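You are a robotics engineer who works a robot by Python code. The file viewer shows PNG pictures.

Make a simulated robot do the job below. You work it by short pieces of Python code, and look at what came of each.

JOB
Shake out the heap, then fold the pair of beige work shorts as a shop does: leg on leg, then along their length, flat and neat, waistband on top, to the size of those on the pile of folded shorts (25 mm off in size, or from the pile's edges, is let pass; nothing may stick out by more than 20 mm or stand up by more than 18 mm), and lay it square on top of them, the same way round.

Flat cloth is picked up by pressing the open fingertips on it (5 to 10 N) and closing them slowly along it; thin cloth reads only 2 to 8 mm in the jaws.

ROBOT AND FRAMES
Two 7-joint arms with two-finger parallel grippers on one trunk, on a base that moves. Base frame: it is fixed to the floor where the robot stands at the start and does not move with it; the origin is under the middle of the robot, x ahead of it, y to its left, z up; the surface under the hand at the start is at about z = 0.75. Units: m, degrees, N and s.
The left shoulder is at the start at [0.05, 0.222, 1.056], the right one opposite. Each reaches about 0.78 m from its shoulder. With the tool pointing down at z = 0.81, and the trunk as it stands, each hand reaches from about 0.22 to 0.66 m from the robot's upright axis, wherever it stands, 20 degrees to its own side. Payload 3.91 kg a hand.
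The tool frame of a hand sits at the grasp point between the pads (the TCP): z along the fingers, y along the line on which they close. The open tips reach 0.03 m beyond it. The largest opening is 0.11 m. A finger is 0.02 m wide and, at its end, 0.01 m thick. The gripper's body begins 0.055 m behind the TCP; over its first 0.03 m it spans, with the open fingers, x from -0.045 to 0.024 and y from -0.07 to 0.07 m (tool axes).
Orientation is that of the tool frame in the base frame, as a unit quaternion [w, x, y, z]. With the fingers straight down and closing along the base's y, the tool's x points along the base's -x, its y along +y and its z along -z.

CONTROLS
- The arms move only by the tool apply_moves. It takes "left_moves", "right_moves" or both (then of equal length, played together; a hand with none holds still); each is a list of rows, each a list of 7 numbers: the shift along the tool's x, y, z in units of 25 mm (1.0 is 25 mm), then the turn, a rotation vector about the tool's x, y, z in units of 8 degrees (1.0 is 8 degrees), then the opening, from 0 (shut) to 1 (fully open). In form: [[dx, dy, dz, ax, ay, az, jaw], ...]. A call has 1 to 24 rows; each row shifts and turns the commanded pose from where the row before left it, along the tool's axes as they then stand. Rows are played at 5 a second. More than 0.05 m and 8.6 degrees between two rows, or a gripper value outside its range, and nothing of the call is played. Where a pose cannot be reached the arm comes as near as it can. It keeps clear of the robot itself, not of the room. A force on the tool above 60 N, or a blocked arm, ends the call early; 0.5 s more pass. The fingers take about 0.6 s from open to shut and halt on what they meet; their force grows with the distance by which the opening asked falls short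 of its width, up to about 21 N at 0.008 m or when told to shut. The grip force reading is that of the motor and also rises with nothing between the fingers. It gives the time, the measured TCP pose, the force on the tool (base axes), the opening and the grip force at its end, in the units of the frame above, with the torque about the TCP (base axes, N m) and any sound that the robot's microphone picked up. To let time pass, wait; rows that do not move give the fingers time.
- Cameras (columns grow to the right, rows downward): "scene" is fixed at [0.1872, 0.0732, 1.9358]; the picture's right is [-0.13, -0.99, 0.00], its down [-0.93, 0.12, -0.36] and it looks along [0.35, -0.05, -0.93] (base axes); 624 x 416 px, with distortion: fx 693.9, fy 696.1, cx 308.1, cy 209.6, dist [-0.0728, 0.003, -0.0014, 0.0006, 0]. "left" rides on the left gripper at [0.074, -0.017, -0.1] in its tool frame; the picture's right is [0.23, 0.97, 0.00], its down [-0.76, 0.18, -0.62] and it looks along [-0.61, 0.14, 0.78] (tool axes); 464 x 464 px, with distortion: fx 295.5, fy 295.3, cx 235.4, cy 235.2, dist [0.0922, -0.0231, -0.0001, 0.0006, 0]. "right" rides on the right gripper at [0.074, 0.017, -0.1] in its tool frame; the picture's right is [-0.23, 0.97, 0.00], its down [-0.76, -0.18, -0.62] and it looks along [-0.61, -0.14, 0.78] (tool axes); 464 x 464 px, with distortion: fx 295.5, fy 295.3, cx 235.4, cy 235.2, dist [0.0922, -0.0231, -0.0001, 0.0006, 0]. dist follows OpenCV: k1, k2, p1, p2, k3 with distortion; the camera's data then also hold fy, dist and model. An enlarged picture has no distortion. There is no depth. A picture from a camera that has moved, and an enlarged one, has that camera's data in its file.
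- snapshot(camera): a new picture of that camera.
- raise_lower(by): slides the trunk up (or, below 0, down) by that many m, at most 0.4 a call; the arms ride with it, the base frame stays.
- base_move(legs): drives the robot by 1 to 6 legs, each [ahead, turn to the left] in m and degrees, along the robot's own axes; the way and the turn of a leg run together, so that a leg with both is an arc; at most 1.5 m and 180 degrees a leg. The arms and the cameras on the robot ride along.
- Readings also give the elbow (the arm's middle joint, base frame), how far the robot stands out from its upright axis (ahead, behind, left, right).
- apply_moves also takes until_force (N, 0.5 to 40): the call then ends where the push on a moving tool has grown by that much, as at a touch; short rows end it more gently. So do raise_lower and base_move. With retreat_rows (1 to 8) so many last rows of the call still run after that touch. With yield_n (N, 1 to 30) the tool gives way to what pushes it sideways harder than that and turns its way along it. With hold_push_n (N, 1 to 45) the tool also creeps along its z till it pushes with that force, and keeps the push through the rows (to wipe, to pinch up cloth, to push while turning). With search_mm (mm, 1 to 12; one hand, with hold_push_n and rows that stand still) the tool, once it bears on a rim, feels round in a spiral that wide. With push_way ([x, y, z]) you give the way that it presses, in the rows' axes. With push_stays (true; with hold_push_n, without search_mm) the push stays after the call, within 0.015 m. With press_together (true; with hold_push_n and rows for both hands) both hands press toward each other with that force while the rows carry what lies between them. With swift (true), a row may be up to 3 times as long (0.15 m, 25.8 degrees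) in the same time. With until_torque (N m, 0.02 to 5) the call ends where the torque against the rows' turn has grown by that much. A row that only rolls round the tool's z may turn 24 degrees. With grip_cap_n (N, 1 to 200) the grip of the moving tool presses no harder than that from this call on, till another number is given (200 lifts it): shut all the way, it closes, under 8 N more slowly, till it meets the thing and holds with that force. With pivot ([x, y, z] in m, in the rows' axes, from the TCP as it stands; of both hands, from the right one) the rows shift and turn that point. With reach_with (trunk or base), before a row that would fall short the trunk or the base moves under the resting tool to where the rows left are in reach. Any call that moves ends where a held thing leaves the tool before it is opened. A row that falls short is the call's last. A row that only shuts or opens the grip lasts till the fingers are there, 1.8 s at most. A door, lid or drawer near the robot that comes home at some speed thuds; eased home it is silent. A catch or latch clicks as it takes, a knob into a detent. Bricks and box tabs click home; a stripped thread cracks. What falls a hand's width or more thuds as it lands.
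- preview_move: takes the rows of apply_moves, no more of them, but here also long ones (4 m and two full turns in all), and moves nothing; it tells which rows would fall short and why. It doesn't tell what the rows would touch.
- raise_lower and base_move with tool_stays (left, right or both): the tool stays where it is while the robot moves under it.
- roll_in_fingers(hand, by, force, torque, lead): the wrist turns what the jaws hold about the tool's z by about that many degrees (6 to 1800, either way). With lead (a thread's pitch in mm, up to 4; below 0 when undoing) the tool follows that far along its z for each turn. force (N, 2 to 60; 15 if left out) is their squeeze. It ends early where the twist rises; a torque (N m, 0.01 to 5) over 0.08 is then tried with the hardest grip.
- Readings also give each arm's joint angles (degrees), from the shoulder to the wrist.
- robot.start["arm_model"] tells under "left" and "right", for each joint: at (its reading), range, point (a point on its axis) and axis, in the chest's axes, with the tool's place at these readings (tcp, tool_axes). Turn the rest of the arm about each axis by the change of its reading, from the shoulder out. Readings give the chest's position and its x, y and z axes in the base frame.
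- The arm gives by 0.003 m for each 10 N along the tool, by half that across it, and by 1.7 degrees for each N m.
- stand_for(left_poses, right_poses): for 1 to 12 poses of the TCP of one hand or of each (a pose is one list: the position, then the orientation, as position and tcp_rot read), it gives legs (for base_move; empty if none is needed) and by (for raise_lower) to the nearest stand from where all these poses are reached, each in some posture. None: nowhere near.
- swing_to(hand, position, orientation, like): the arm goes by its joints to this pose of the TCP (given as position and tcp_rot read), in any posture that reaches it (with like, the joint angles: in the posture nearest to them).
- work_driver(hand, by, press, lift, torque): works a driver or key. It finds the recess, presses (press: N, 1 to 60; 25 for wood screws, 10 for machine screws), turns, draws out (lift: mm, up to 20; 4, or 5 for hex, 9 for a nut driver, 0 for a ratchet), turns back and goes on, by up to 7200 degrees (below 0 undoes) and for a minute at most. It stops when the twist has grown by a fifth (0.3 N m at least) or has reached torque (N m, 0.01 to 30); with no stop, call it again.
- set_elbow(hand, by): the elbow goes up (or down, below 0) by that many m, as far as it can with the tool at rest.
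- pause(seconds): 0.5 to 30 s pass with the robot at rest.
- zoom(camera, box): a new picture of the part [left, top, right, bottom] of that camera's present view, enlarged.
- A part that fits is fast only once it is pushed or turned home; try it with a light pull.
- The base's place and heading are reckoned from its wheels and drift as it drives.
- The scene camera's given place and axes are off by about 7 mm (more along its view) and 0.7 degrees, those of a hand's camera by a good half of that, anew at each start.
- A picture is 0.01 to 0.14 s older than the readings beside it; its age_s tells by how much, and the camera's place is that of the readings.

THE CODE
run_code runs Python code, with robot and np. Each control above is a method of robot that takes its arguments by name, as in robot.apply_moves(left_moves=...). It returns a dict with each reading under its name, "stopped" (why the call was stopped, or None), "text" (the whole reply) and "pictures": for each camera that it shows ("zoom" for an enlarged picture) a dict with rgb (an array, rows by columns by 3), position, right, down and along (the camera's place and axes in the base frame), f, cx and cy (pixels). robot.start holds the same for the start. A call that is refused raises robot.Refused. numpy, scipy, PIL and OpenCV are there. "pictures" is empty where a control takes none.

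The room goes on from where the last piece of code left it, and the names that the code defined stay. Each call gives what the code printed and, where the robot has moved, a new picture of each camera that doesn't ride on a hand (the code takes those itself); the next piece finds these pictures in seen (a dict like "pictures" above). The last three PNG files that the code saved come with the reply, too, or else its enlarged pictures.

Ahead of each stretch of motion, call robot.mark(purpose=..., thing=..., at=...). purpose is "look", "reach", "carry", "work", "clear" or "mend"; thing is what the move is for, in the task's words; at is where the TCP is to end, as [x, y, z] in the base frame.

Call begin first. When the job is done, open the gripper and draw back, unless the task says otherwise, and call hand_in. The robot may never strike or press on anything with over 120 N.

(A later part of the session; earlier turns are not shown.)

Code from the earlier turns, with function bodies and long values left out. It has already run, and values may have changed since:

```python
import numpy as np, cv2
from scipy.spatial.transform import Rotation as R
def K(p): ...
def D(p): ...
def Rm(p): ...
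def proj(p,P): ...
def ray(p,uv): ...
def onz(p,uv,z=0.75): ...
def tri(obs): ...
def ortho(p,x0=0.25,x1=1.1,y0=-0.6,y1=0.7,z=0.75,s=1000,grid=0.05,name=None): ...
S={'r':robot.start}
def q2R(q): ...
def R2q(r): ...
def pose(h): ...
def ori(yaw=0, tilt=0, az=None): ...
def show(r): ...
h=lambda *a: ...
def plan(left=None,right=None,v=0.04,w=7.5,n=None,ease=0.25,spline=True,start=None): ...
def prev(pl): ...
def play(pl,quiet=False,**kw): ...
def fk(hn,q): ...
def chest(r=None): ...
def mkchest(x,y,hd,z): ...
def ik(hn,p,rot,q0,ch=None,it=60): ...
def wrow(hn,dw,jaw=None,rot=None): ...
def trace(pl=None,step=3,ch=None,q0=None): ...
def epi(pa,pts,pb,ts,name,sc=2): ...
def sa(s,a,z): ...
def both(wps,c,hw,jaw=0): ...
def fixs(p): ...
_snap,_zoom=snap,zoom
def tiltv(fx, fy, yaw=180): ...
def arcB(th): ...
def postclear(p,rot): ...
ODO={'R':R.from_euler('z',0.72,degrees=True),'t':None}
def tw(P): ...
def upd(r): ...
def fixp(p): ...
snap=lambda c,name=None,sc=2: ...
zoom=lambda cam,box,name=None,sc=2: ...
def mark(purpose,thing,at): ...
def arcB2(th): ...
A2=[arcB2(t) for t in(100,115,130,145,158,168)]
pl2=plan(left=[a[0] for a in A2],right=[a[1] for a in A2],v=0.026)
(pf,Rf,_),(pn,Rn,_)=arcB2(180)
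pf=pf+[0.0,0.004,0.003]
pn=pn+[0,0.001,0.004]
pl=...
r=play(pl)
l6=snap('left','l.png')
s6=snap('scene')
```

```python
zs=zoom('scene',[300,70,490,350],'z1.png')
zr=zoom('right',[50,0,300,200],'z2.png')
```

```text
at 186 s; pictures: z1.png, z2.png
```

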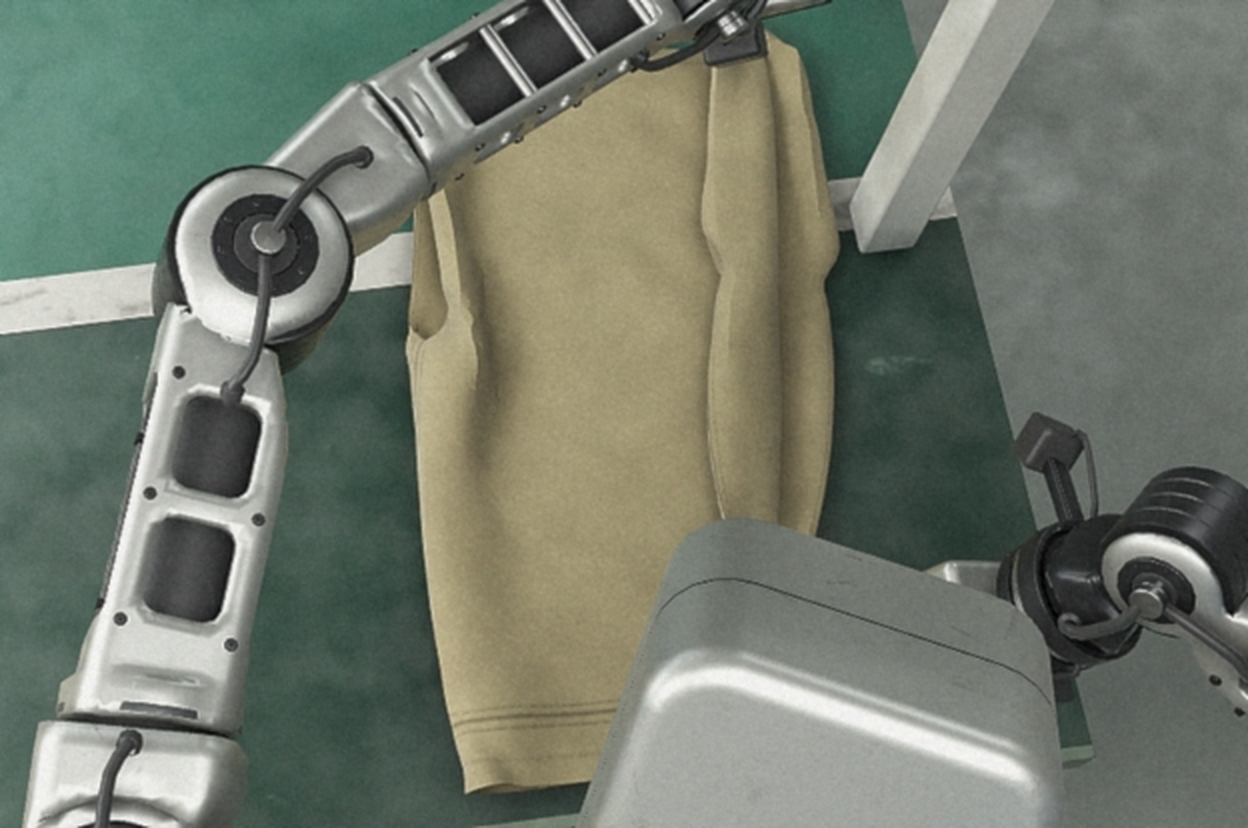

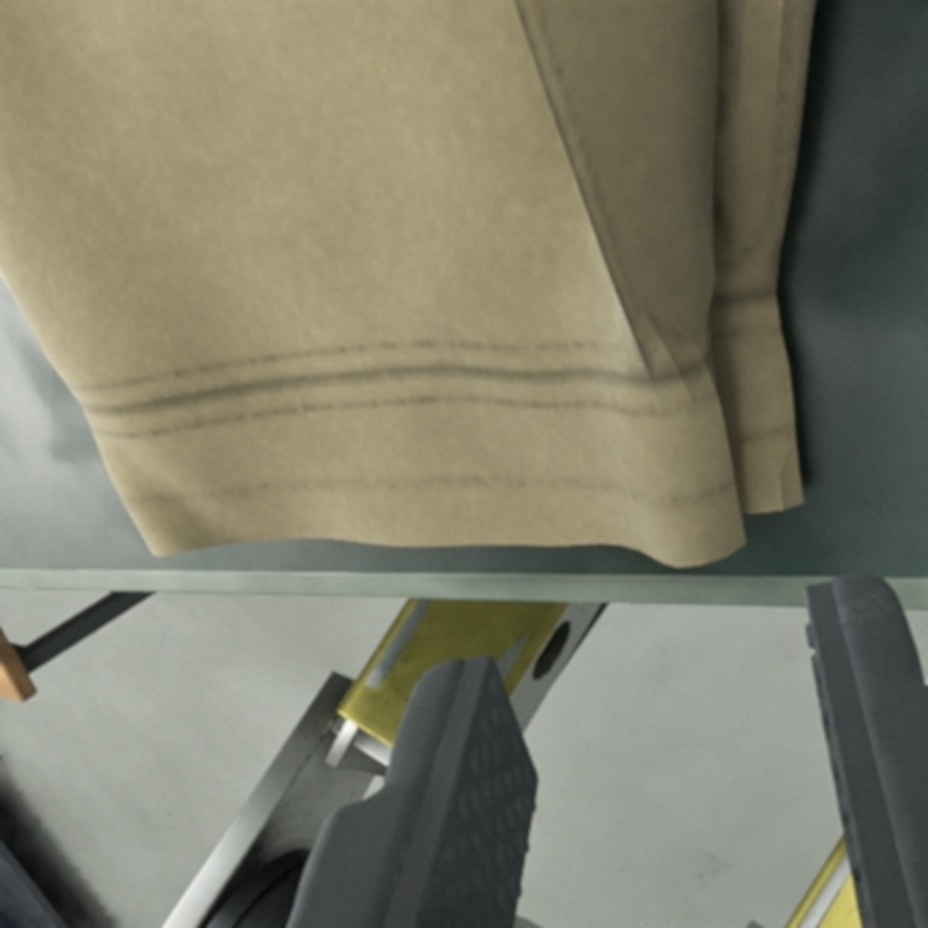

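```python
print('fold waist corner',tri([(zs,h(468,793)),(zr,h(157,556))]))
for z in(0.755,0.76,0.765,0.77):
    a=onz(zs,[h(560,712)],z)[0]; u=(proj(zr,a)[0]+0.25)*2; print(z,np.round(a,3),np.round(u))
print('lower corner',np.round(onz(zr,h(803,503),0.757),3),'upper',np.round(onz(zr,h(745,543),0.772),3))
epi(zs,[(705,215),(722,275),(710,400),(712,100),(770,150)],l6,np.arange(1.25,1.40,0.01),'z1.png')
for z in(0.775,0.79): print(np.round(onz(zs,[h(712,90),h(703,215),h(722,275),h(709,400),h(722,515)],z),3))
print(np.round(onz(zs,[h(770,90),h(778,250),h(782,400),h(780,515)],0.77),3))
print(np.round(onz(l6,[h(340,257),h(428,285)],0.785),3))
```

```text
fold waist corner (array([ 0.3852119 , -0.00996589,  0.77305914]), [array([-0.6, -1. ]), array([1.8, 1.8])])
0.755 [ 0.427 -0.072  0.755] [290. 369.]
0.76 [ 0.426 -0.072  0.76 ] [277. 381.]
0.765 [ 0.425 -0.071  0.765] [262. 393.]
0.77 [ 0.424 -0.07   0.77 ] [248. 405.]
lower corner [[ 0.39  -0.203  0.757]] upper [[ 0.389 -0.197  0.772]]
[[ 0.811 -0.235  0.775]
 [ 0.724 -0.212  0.775]
 [ 0.681 -0.216  0.775]
 [ 0.6   -0.192  0.775]
 [ 0.527 -0.185  0.775]]
[[ 0.803 -0.231  0.79 ]
 [ 0.717 -0.208  0.79 ]
 [ 0.675 -0.212  0.79 ]
 [ 0.595 -0.188  0.79 ]
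 [ 0.523 -0.182  0.79 ]]
[[ 0.808 -0.273  0.77 ]
 [ 0.696 -0.255  0.77 ]
 [ 0.596 -0.237  0.77 ]
 [ 0.524 -0.221  0.77 ]]
[[ 0.858 -0.236  0.785]
 [ 0.854 -0.267  0.785]]
at 186 s; pictures: z1.png
```

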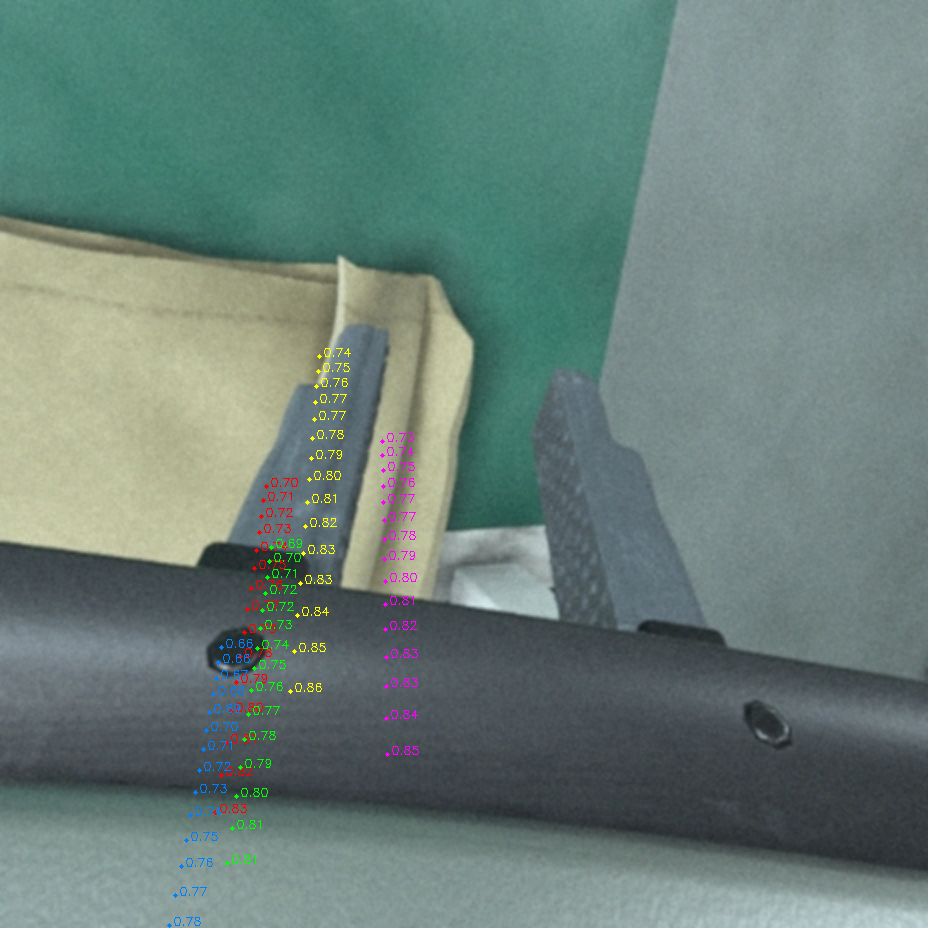

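```python
Rs=tiltv(0.01,20,yaw=-90); axs=Rs.apply([0,0,1])
def tipP(x,y,z,Rr=Rs): return np.array([x,y,z])-0.03*Rr.apply([0,0,1])
zt=0.7715
pl=plan(right=[(tipP(0.52,-0.17,0.85),ori(-125,22,90),0.8),(tipP(0.593,-0.145,0.81),Rs,0.98),(tipP(0.595,-0.152,zt+0.002),Rs,0.98)],v=0.035)
prev(pl)
mark('reach','curled side edge of the shorts',tipP(0.595,-0.152,zt))
r=play(pl,quiet=True)
pl=plan(right=[(tipP(0.595,-0.20,zt),Rs,0.98),(tipP(0.595,-0.27,zt-0.001),Rs,0.98),(tipP(0.595,-0.305,zt-0.002),Rs,0.98)],v=0.014)
prev(pl); print(min(postclear(p,rot) for p,rot in zip(*S['poses']['right'])))
mark('work','brush the curled side edge of the shorts flat',tipP(0.595,-0.305,zt))
r=play(pl)
l6=snap('left','l.png'); r6=snap('right','r.png'); s6=snap('scene'); ortho(s6,x0=0.28,x1=1.0,y0=-0.42,y1=0.55,s=1300,name='o.png')
```

```text
16 rows: every row is in reach
["right joints allow a turn about the tool's z of: [240.0, -100.0]"]
14 rows: every row is in reach
0.030013179995367234
t 192.6 stopped None base [0.1396, -0.0004, -33.9] chest z 1.0566999999999998
  left [ 0.8202 -0.2414  0.8767] z [ 0.39 -0.38 -0.84] y [-0.08 -0.92  0.38] F [1.7, -3.1, 0.2] w 0.0381 gf 0.1 q [93.3, 19.8, -103.8, 48.4, -90.7, 51.3, 65.2] el [0.589, 0.071, 1.069]
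  right [ 0.5945 -0.3155  0.798 ] z [ 0.    0.34 -0.94] y [ 1. -0.  0.] F [0.7, 1.6, -1.1] w 0.1077 gf 0.1 q [79.2, 3.7, -83.1, 39.6, -81.5, 84.8, -89.0] el [0.307, -0.373, 1.003]
["right joints allow a turn about the tool's z of: [260.0, -80.0]"]
at 193 s; pictures: scene, l.png, r.png, o.png
```

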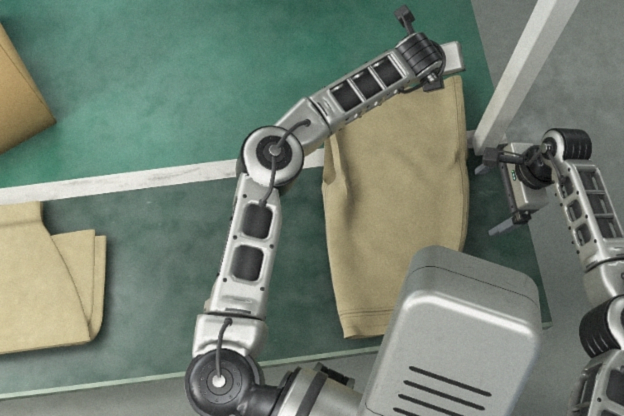

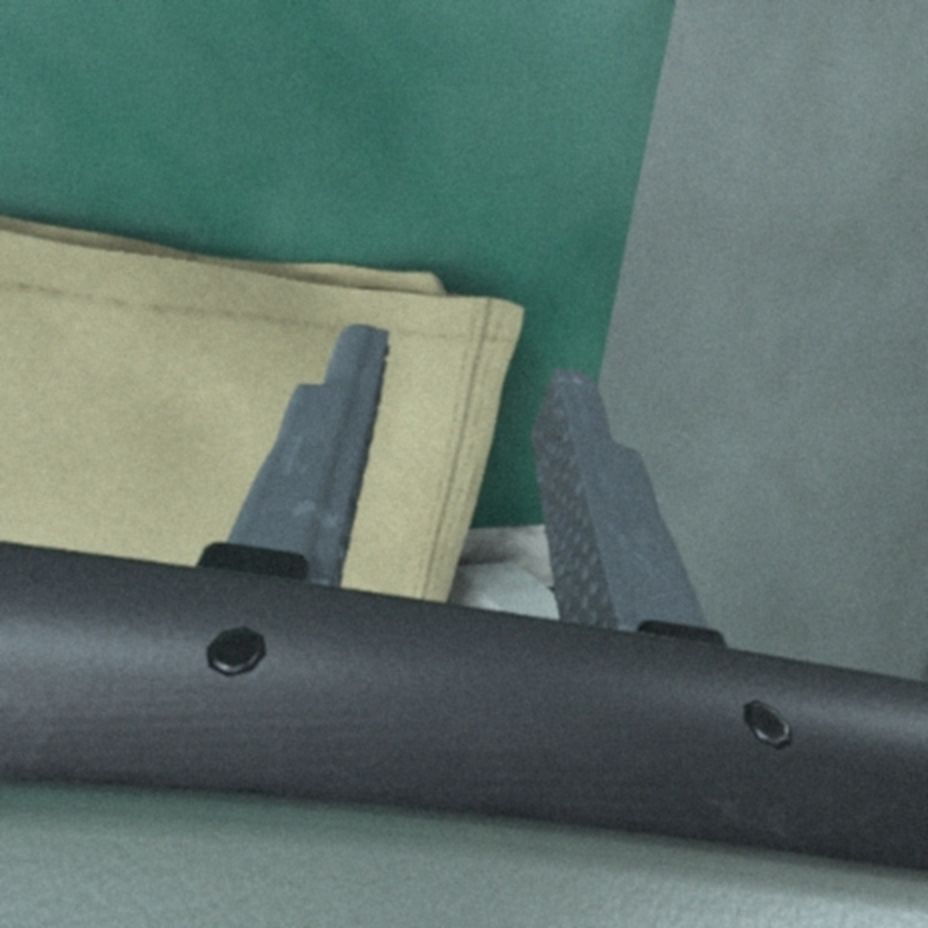

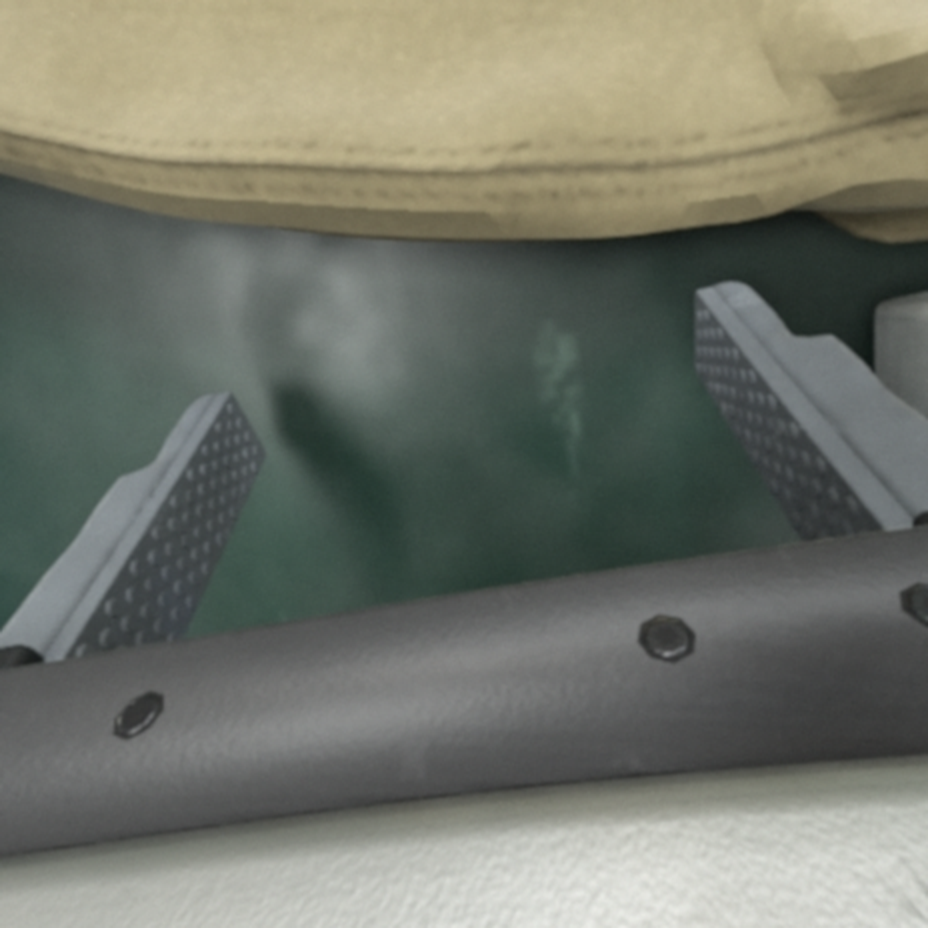

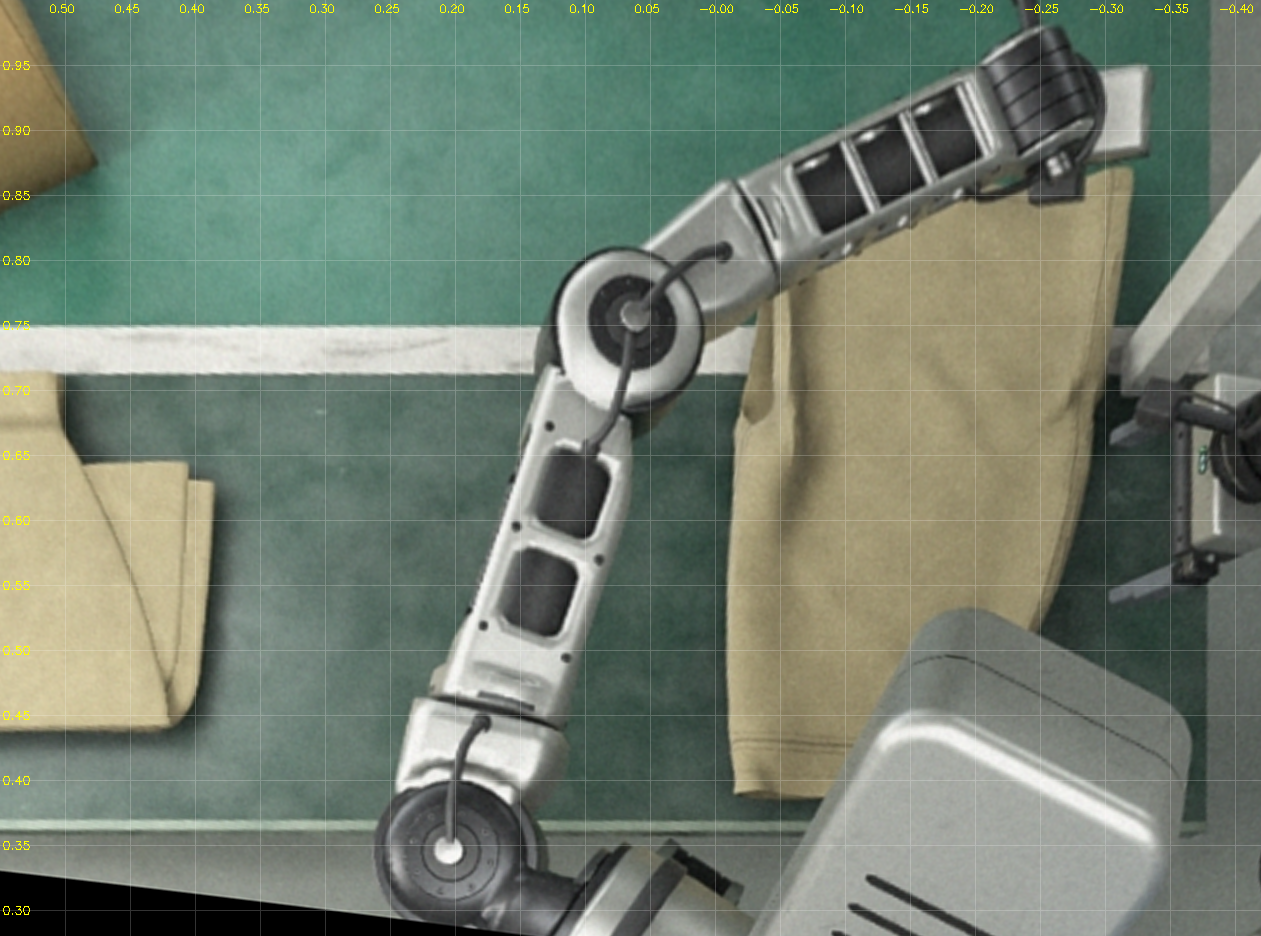

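```python
pl=plan(left=[((0.74,-0.14,0.89),tiltv(12,-18,135),0.45),((0.625,-0.02,0.86),tiltv(0.01,-12,90),0.45)],
        right=[((0.53,-0.31,0.87),tiltv(0.01,20,-100),0.7),((0.36,-0.29,0.89),tiltv(3,15,-123),0.47)],v=0.035)
prev(pl)
mark('reach','centre fold of the shorts at the crotch',[0.625,-0.025,0.79])
r=play(pl)
l6=snap('left','l.png'); s6=snap('scene'); ortho(s6,x0=0.28,x1=1.0,y0=-0.42,y1=0.55,s=1300,name='o.png')
```

```text
15 rows: every row is in reach
t 196.2 stopped None base [0.1396, -0.0004, -33.9] chest z 1.0580999999999998
  left [ 0.6261 -0.0196  0.8602] z [-0.   -0.2  -0.98] y [-1.  0.  0.] F [1.8, -2.3, -1.3] w 0.05 gf 0.0 q [101.0, 64.9, -105.5, 114.3, -86.3, 71.4, -8.5] el [0.566, 0.299, 1.08]
  right [ 0.3604 -0.2905  0.8899] z [ 0.05  0.26 -0.96] y [ 0.84 -0.53 -0.1 ] F [0.6, 0.7, -2.1] w 0.0516 gf 0.2 q [84.0, 49.7, -80.0, 122.7, -80.7, 84.7, -17.4] el [0.116, -0.505, 1.04]
["left joints allow a turn about the tool's z of: [160.0, -180.0]", "right joints allow a turn about the tool's z of: [190.0, -150.0]"]
at 196 s; pictures: scene, l.png, o.png
```

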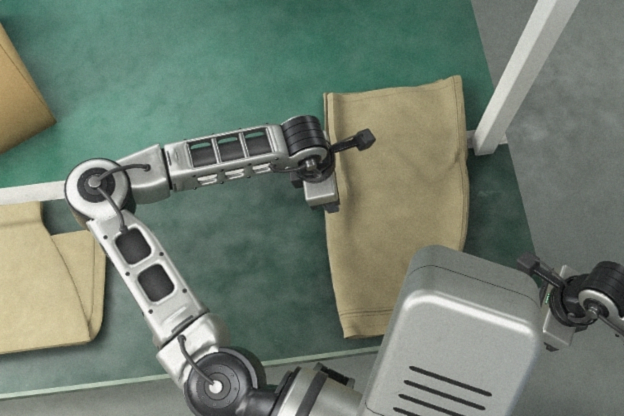

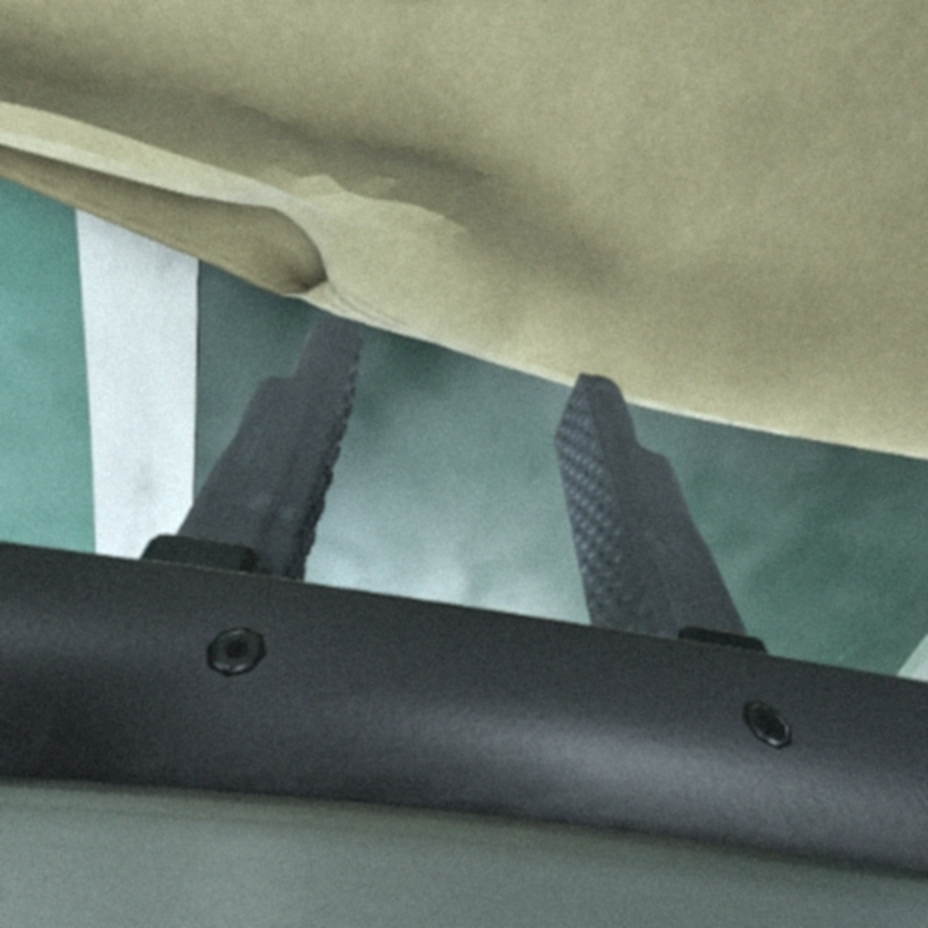

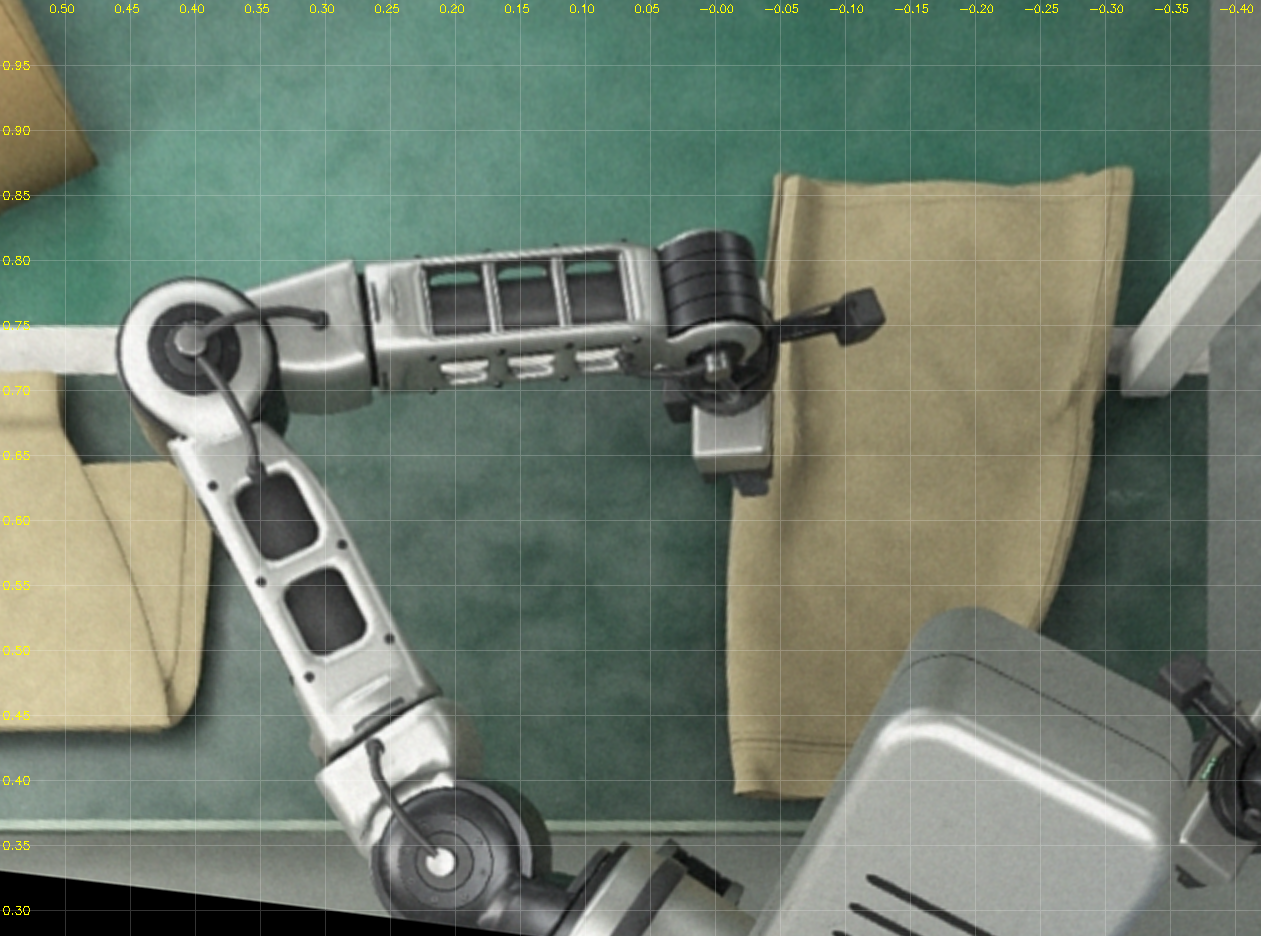

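```python
import inspect
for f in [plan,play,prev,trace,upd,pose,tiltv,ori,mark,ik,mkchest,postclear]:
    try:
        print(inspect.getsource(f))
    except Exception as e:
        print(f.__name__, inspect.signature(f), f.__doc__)
ps=snap('scene','s7')
l7=snap('left','l7')
r7=snap('right','r7')
print(S['raw'].keys())
print(S['raw']['text'])
```

```text
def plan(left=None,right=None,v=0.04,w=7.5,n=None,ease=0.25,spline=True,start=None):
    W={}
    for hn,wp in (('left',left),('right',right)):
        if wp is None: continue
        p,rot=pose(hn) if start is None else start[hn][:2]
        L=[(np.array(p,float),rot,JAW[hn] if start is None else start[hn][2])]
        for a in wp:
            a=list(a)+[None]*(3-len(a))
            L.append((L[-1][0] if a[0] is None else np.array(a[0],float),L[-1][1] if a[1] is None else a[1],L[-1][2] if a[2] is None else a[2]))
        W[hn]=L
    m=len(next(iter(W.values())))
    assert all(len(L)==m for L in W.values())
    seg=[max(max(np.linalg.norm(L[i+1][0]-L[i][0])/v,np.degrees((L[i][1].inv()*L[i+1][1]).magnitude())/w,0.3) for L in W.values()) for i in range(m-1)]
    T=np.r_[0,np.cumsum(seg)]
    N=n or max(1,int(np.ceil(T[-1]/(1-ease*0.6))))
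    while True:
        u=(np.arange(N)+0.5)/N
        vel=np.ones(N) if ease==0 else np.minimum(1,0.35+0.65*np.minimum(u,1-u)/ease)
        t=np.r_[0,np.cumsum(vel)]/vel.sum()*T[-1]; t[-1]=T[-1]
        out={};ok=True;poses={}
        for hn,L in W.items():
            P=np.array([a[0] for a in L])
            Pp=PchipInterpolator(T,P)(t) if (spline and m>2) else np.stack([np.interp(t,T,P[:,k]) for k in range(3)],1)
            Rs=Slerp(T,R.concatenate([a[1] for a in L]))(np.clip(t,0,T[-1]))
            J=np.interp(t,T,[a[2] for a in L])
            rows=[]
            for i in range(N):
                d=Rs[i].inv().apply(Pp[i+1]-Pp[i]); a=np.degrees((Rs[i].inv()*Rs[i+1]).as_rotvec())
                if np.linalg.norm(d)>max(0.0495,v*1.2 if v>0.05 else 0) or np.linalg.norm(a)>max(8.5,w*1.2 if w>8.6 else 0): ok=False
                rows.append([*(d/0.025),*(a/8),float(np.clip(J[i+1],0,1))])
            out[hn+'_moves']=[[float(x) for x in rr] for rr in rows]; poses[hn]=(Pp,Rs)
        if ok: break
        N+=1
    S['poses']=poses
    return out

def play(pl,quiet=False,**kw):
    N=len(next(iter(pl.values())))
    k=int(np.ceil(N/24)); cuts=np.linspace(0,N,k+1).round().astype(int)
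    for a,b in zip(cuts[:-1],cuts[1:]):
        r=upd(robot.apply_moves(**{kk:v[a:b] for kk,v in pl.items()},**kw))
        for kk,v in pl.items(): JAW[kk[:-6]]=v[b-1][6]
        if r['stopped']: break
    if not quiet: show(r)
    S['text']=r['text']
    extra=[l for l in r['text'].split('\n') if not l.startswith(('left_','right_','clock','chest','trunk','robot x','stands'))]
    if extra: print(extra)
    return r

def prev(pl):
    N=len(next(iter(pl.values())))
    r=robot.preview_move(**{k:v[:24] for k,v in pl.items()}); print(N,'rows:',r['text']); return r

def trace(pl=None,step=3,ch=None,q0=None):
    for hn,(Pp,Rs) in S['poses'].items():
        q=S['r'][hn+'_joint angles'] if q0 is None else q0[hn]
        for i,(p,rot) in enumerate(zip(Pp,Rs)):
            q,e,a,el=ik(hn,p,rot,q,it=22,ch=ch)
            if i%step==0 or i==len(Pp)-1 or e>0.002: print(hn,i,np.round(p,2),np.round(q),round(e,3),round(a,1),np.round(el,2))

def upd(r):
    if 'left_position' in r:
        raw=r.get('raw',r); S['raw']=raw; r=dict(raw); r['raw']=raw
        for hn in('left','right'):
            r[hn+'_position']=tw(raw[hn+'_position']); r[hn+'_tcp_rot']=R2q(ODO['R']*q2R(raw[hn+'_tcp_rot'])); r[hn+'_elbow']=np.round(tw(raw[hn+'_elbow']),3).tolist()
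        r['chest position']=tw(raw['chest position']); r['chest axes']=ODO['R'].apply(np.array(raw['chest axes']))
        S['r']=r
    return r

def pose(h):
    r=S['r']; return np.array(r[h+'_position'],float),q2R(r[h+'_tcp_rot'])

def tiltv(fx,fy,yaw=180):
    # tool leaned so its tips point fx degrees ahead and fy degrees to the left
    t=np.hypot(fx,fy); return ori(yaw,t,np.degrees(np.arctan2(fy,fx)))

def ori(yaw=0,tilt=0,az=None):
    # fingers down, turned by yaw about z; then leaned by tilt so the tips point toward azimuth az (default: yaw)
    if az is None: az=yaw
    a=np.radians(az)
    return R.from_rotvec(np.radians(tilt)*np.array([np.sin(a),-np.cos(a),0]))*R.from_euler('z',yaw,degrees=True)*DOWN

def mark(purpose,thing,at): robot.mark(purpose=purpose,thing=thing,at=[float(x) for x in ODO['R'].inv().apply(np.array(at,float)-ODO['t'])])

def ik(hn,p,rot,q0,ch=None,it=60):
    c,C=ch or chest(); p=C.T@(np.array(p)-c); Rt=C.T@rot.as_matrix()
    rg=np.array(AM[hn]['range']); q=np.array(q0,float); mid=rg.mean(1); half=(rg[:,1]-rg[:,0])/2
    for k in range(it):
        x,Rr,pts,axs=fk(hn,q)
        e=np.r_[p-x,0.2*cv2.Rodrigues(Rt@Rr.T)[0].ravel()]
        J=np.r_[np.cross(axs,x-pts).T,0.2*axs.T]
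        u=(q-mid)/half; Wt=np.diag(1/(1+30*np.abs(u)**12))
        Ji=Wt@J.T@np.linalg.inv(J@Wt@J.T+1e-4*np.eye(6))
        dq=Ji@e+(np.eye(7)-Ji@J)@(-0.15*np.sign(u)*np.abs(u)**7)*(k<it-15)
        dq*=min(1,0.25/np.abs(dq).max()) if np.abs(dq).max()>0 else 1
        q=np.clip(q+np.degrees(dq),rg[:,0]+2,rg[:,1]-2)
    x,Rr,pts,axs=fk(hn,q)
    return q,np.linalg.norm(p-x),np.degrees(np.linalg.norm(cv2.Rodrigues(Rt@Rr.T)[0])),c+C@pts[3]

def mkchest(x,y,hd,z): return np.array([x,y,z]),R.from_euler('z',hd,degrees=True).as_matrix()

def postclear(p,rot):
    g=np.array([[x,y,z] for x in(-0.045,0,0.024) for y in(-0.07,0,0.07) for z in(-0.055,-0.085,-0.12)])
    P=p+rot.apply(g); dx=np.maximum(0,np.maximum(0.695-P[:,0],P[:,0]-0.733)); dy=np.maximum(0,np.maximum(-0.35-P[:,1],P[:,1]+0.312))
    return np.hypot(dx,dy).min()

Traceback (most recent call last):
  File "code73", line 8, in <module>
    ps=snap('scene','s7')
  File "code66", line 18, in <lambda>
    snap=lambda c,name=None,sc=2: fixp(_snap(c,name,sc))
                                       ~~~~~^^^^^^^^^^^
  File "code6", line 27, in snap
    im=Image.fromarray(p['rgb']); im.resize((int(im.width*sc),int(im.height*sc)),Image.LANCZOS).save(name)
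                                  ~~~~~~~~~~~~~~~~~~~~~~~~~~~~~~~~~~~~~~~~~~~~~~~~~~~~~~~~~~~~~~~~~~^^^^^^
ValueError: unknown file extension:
at 196 s; pictures: none, as the robot has not moved
```

```python
ps=snap('scene','s7.png')
l7=snap('left','l7.png')
r7=snap('right','r7.png')
print(S['raw']['text'])
```

```text
clock: 196.2
left_position: [0.6258, -0.0257, 0.8602]
left_tcp_rot: [-0.073, -0.699, 0.708, -0.072]
left_contact_force: [1.8, -2.3, -1.3]
left_moment: [0.31, -0.07, -0.02]
left_grip_width: 0.05
left_gripper_force: 0.0
left_joint angles: [101.0, 64.9, -105.5, 114.3, -86.3, 71.4, -8.5]
left_elbow: [0.57, 0.294, 1.08]
right_position: [0.3567, -0.2932, 0.8899]
right_tcp_rot: [-0.101, 0.874, 0.467, 0.086]
right_contact_force: [0.6, 0.7, -2.1]
right_moment: [0.04, 0.08, 0.21]
right_grip_width: 0.0516
right_gripper_force: 0.2
right_joint angles: [84.0, 49.7, -80.0, 122.7, -80.7, 84.7, -17.4]
right_elbow: [0.11, -0.505, 1.04]
left joints allow a turn about the tool's z of: [160.0, -180.0]
right joints allow a turn about the tool's z of: [190.0, -150.0]
trunk travel left (down, up): [-0.299, 0.183]
robot x, y, heading: [0.1396, -0.0004, -33.9]
stands out: [0.48, 0.29, 0.55, 0.5]
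chest position: [0.1406, 0.0001, 1.0581]
chest axes: [[0.8301, -0.5576, -0.0001], [0.5576, 0.8301, 0.0], [0.0, -0.0001, 1.0]]
at 196 s; pictures: s7.png, l7.png, r7.png
```

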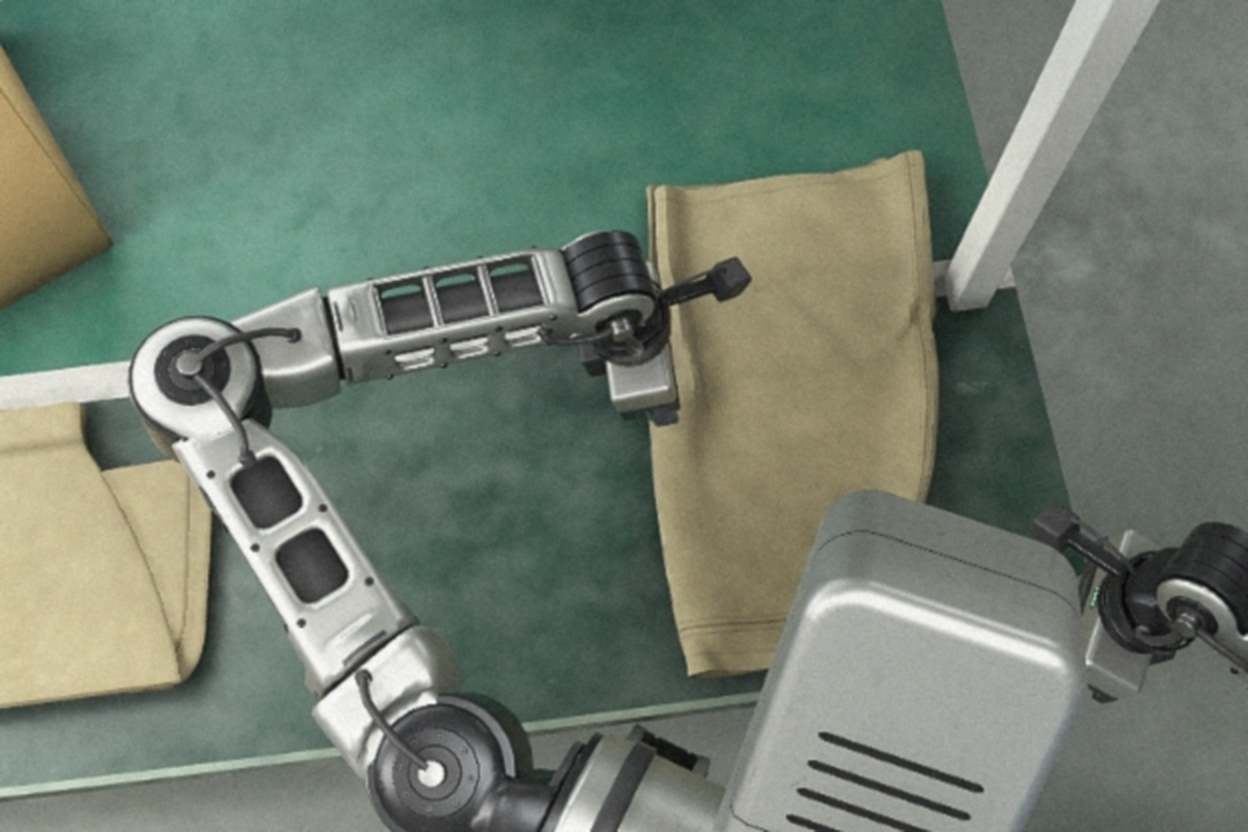

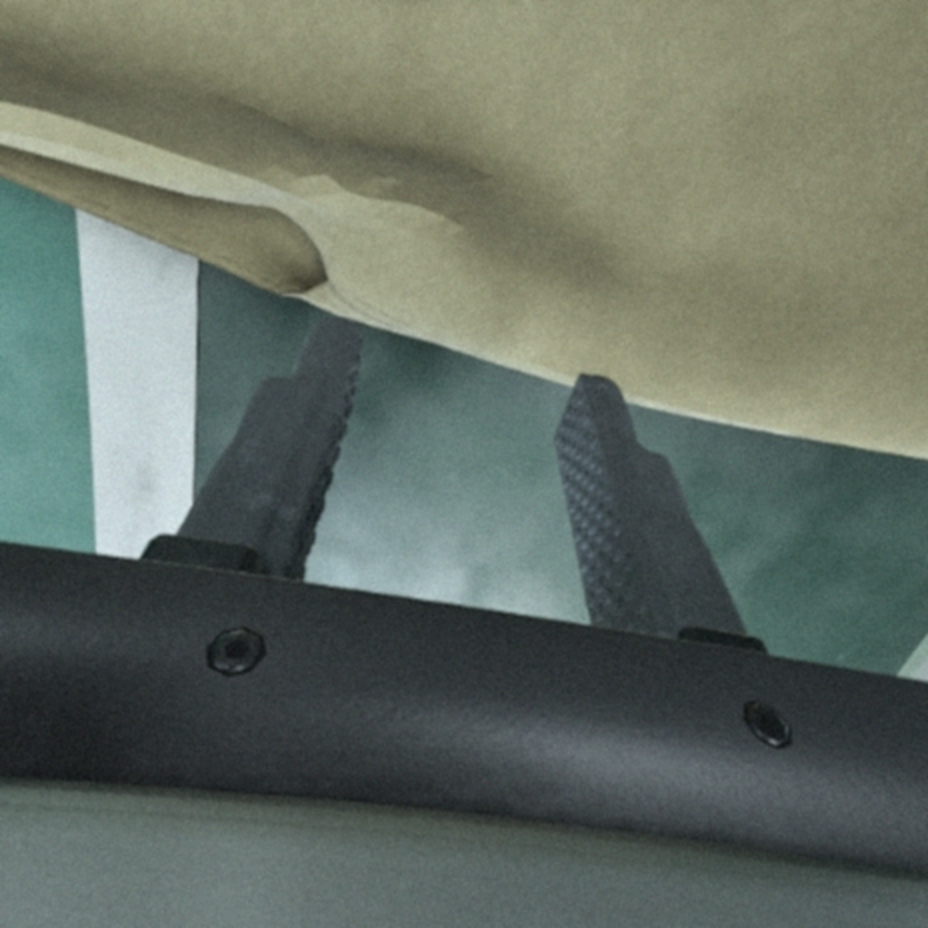

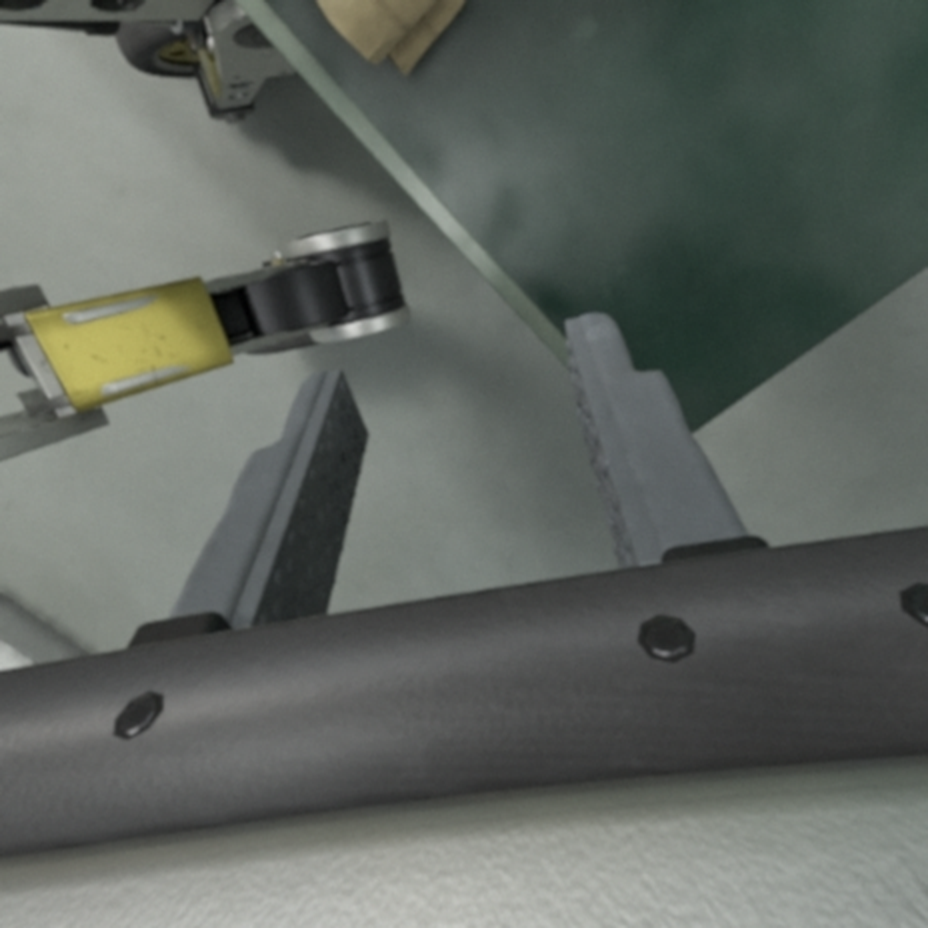

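```python
rotL=tiltv(0.01,-12,90)
mark('work','centre fold of the shorts at the crotch',(0.628,-0.024,0.790))
pl=plan(left=[((0.628,-0.024,0.797),rotL,0.45)],v=0.014)
r=play(pl,quiet=True)
r=play({'left_moves':[[0,0,0,0,0,0,0.45]]*5},hold_push_n=10)
l8=snap('left','l8.png')
```

```text
["left joints allow a turn about the tool's z of: [160.0, -180.0]"]
t 199.0 stopped None base [0.1396, -0.0004, -33.9] chest z 1.0577999999999999
  left [ 0.628  -0.0289  0.787 ] z [ 0.01 -0.22 -0.98] y [-1.    0.   -0.01] F [1.9, -2.8, 8.3] w 0.05 gf 0.1 q [93.1, 61.3, -110.7, 110.9, -93.9, 60.2, -7.4] el [0.575, 0.282, 1.059]
  right [ 0.36   -0.2904  0.8899] z [ 0.05  0.26 -0.96] y [ 0.84 -0.53 -0.1 ] F [1.3, 0.0, -2.0] w 0.0516 gf 0.0 q [84.0, 49.6, -80.0, 122.6, -80.6, 84.8, -17.5] el [0.117, -0.505, 1.04]
["left joints allow a turn about the tool's z of: [160.0, -180.0]"]
at 199 s; pictures: scene, l8.png
```

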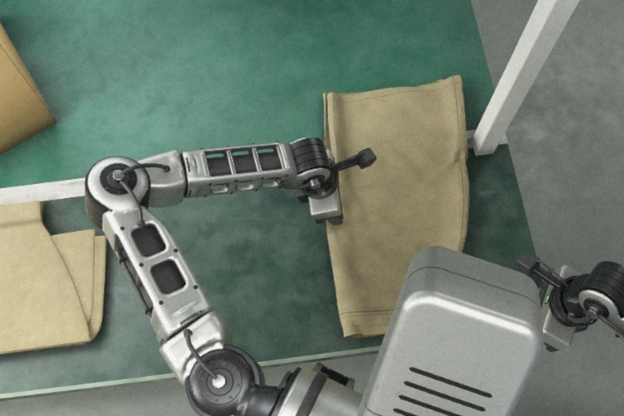

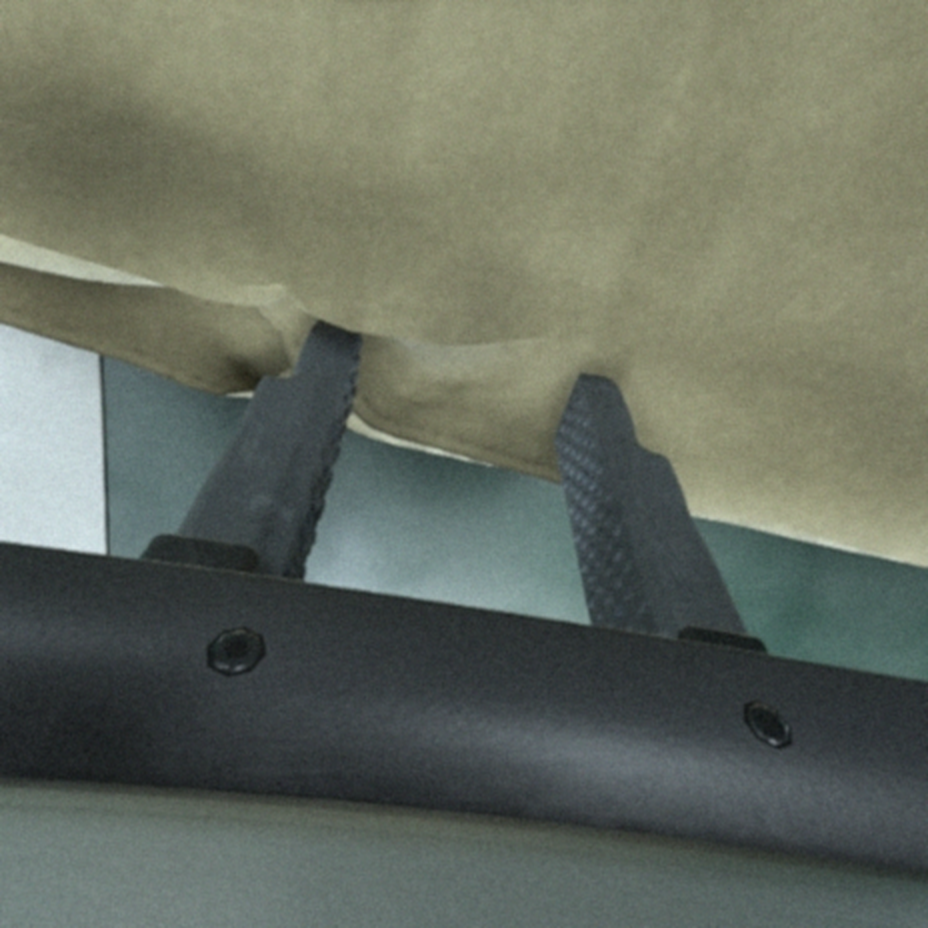

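```python
mark('clear','centre fold of the shorts at the crotch',(0.632,-0.045,0.835))
pl=plan(left=[((0.628,-0.030,0.812),rotL,0.45),((0.632,-0.045,0.835),rotL,0.45)],v=0.014)
r=play(pl)
l9=snap('left','l9.png')
zs=zoom('scene',[280,80,430,230],'zs.png')
```

```text
t 200.4 stopped None base [0.1396, -0.0004, -33.9] chest z 1.0576999999999999
  left [ 0.6313 -0.0441  0.8305] z [-0.   -0.2  -0.98] y [-1.  0.  0.] F [-1.0, -2.4, -1.3] w 0.05 gf 0.0 q [97.3, 59.2, -107.0, 109.8, -88.3, 67.1, -7.4] el [0.58, 0.273, 1.073]
  right [ 0.3605 -0.2904  0.8899] z [ 0.05  0.26 -0.96] y [ 0.84 -0.53 -0.1 ] F [1.2, -0.1, -0.8] w 0.0516 gf 0.1 q [84.1, 49.6, -80.0, 122.5, -80.6, 84.9, -17.5] el [0.117, -0.505, 1.04]
["left joints allow a turn about the tool's z of: [160.0, -180.0]"]
at 200 s; pictures: scene, l9.png, zs.png
```

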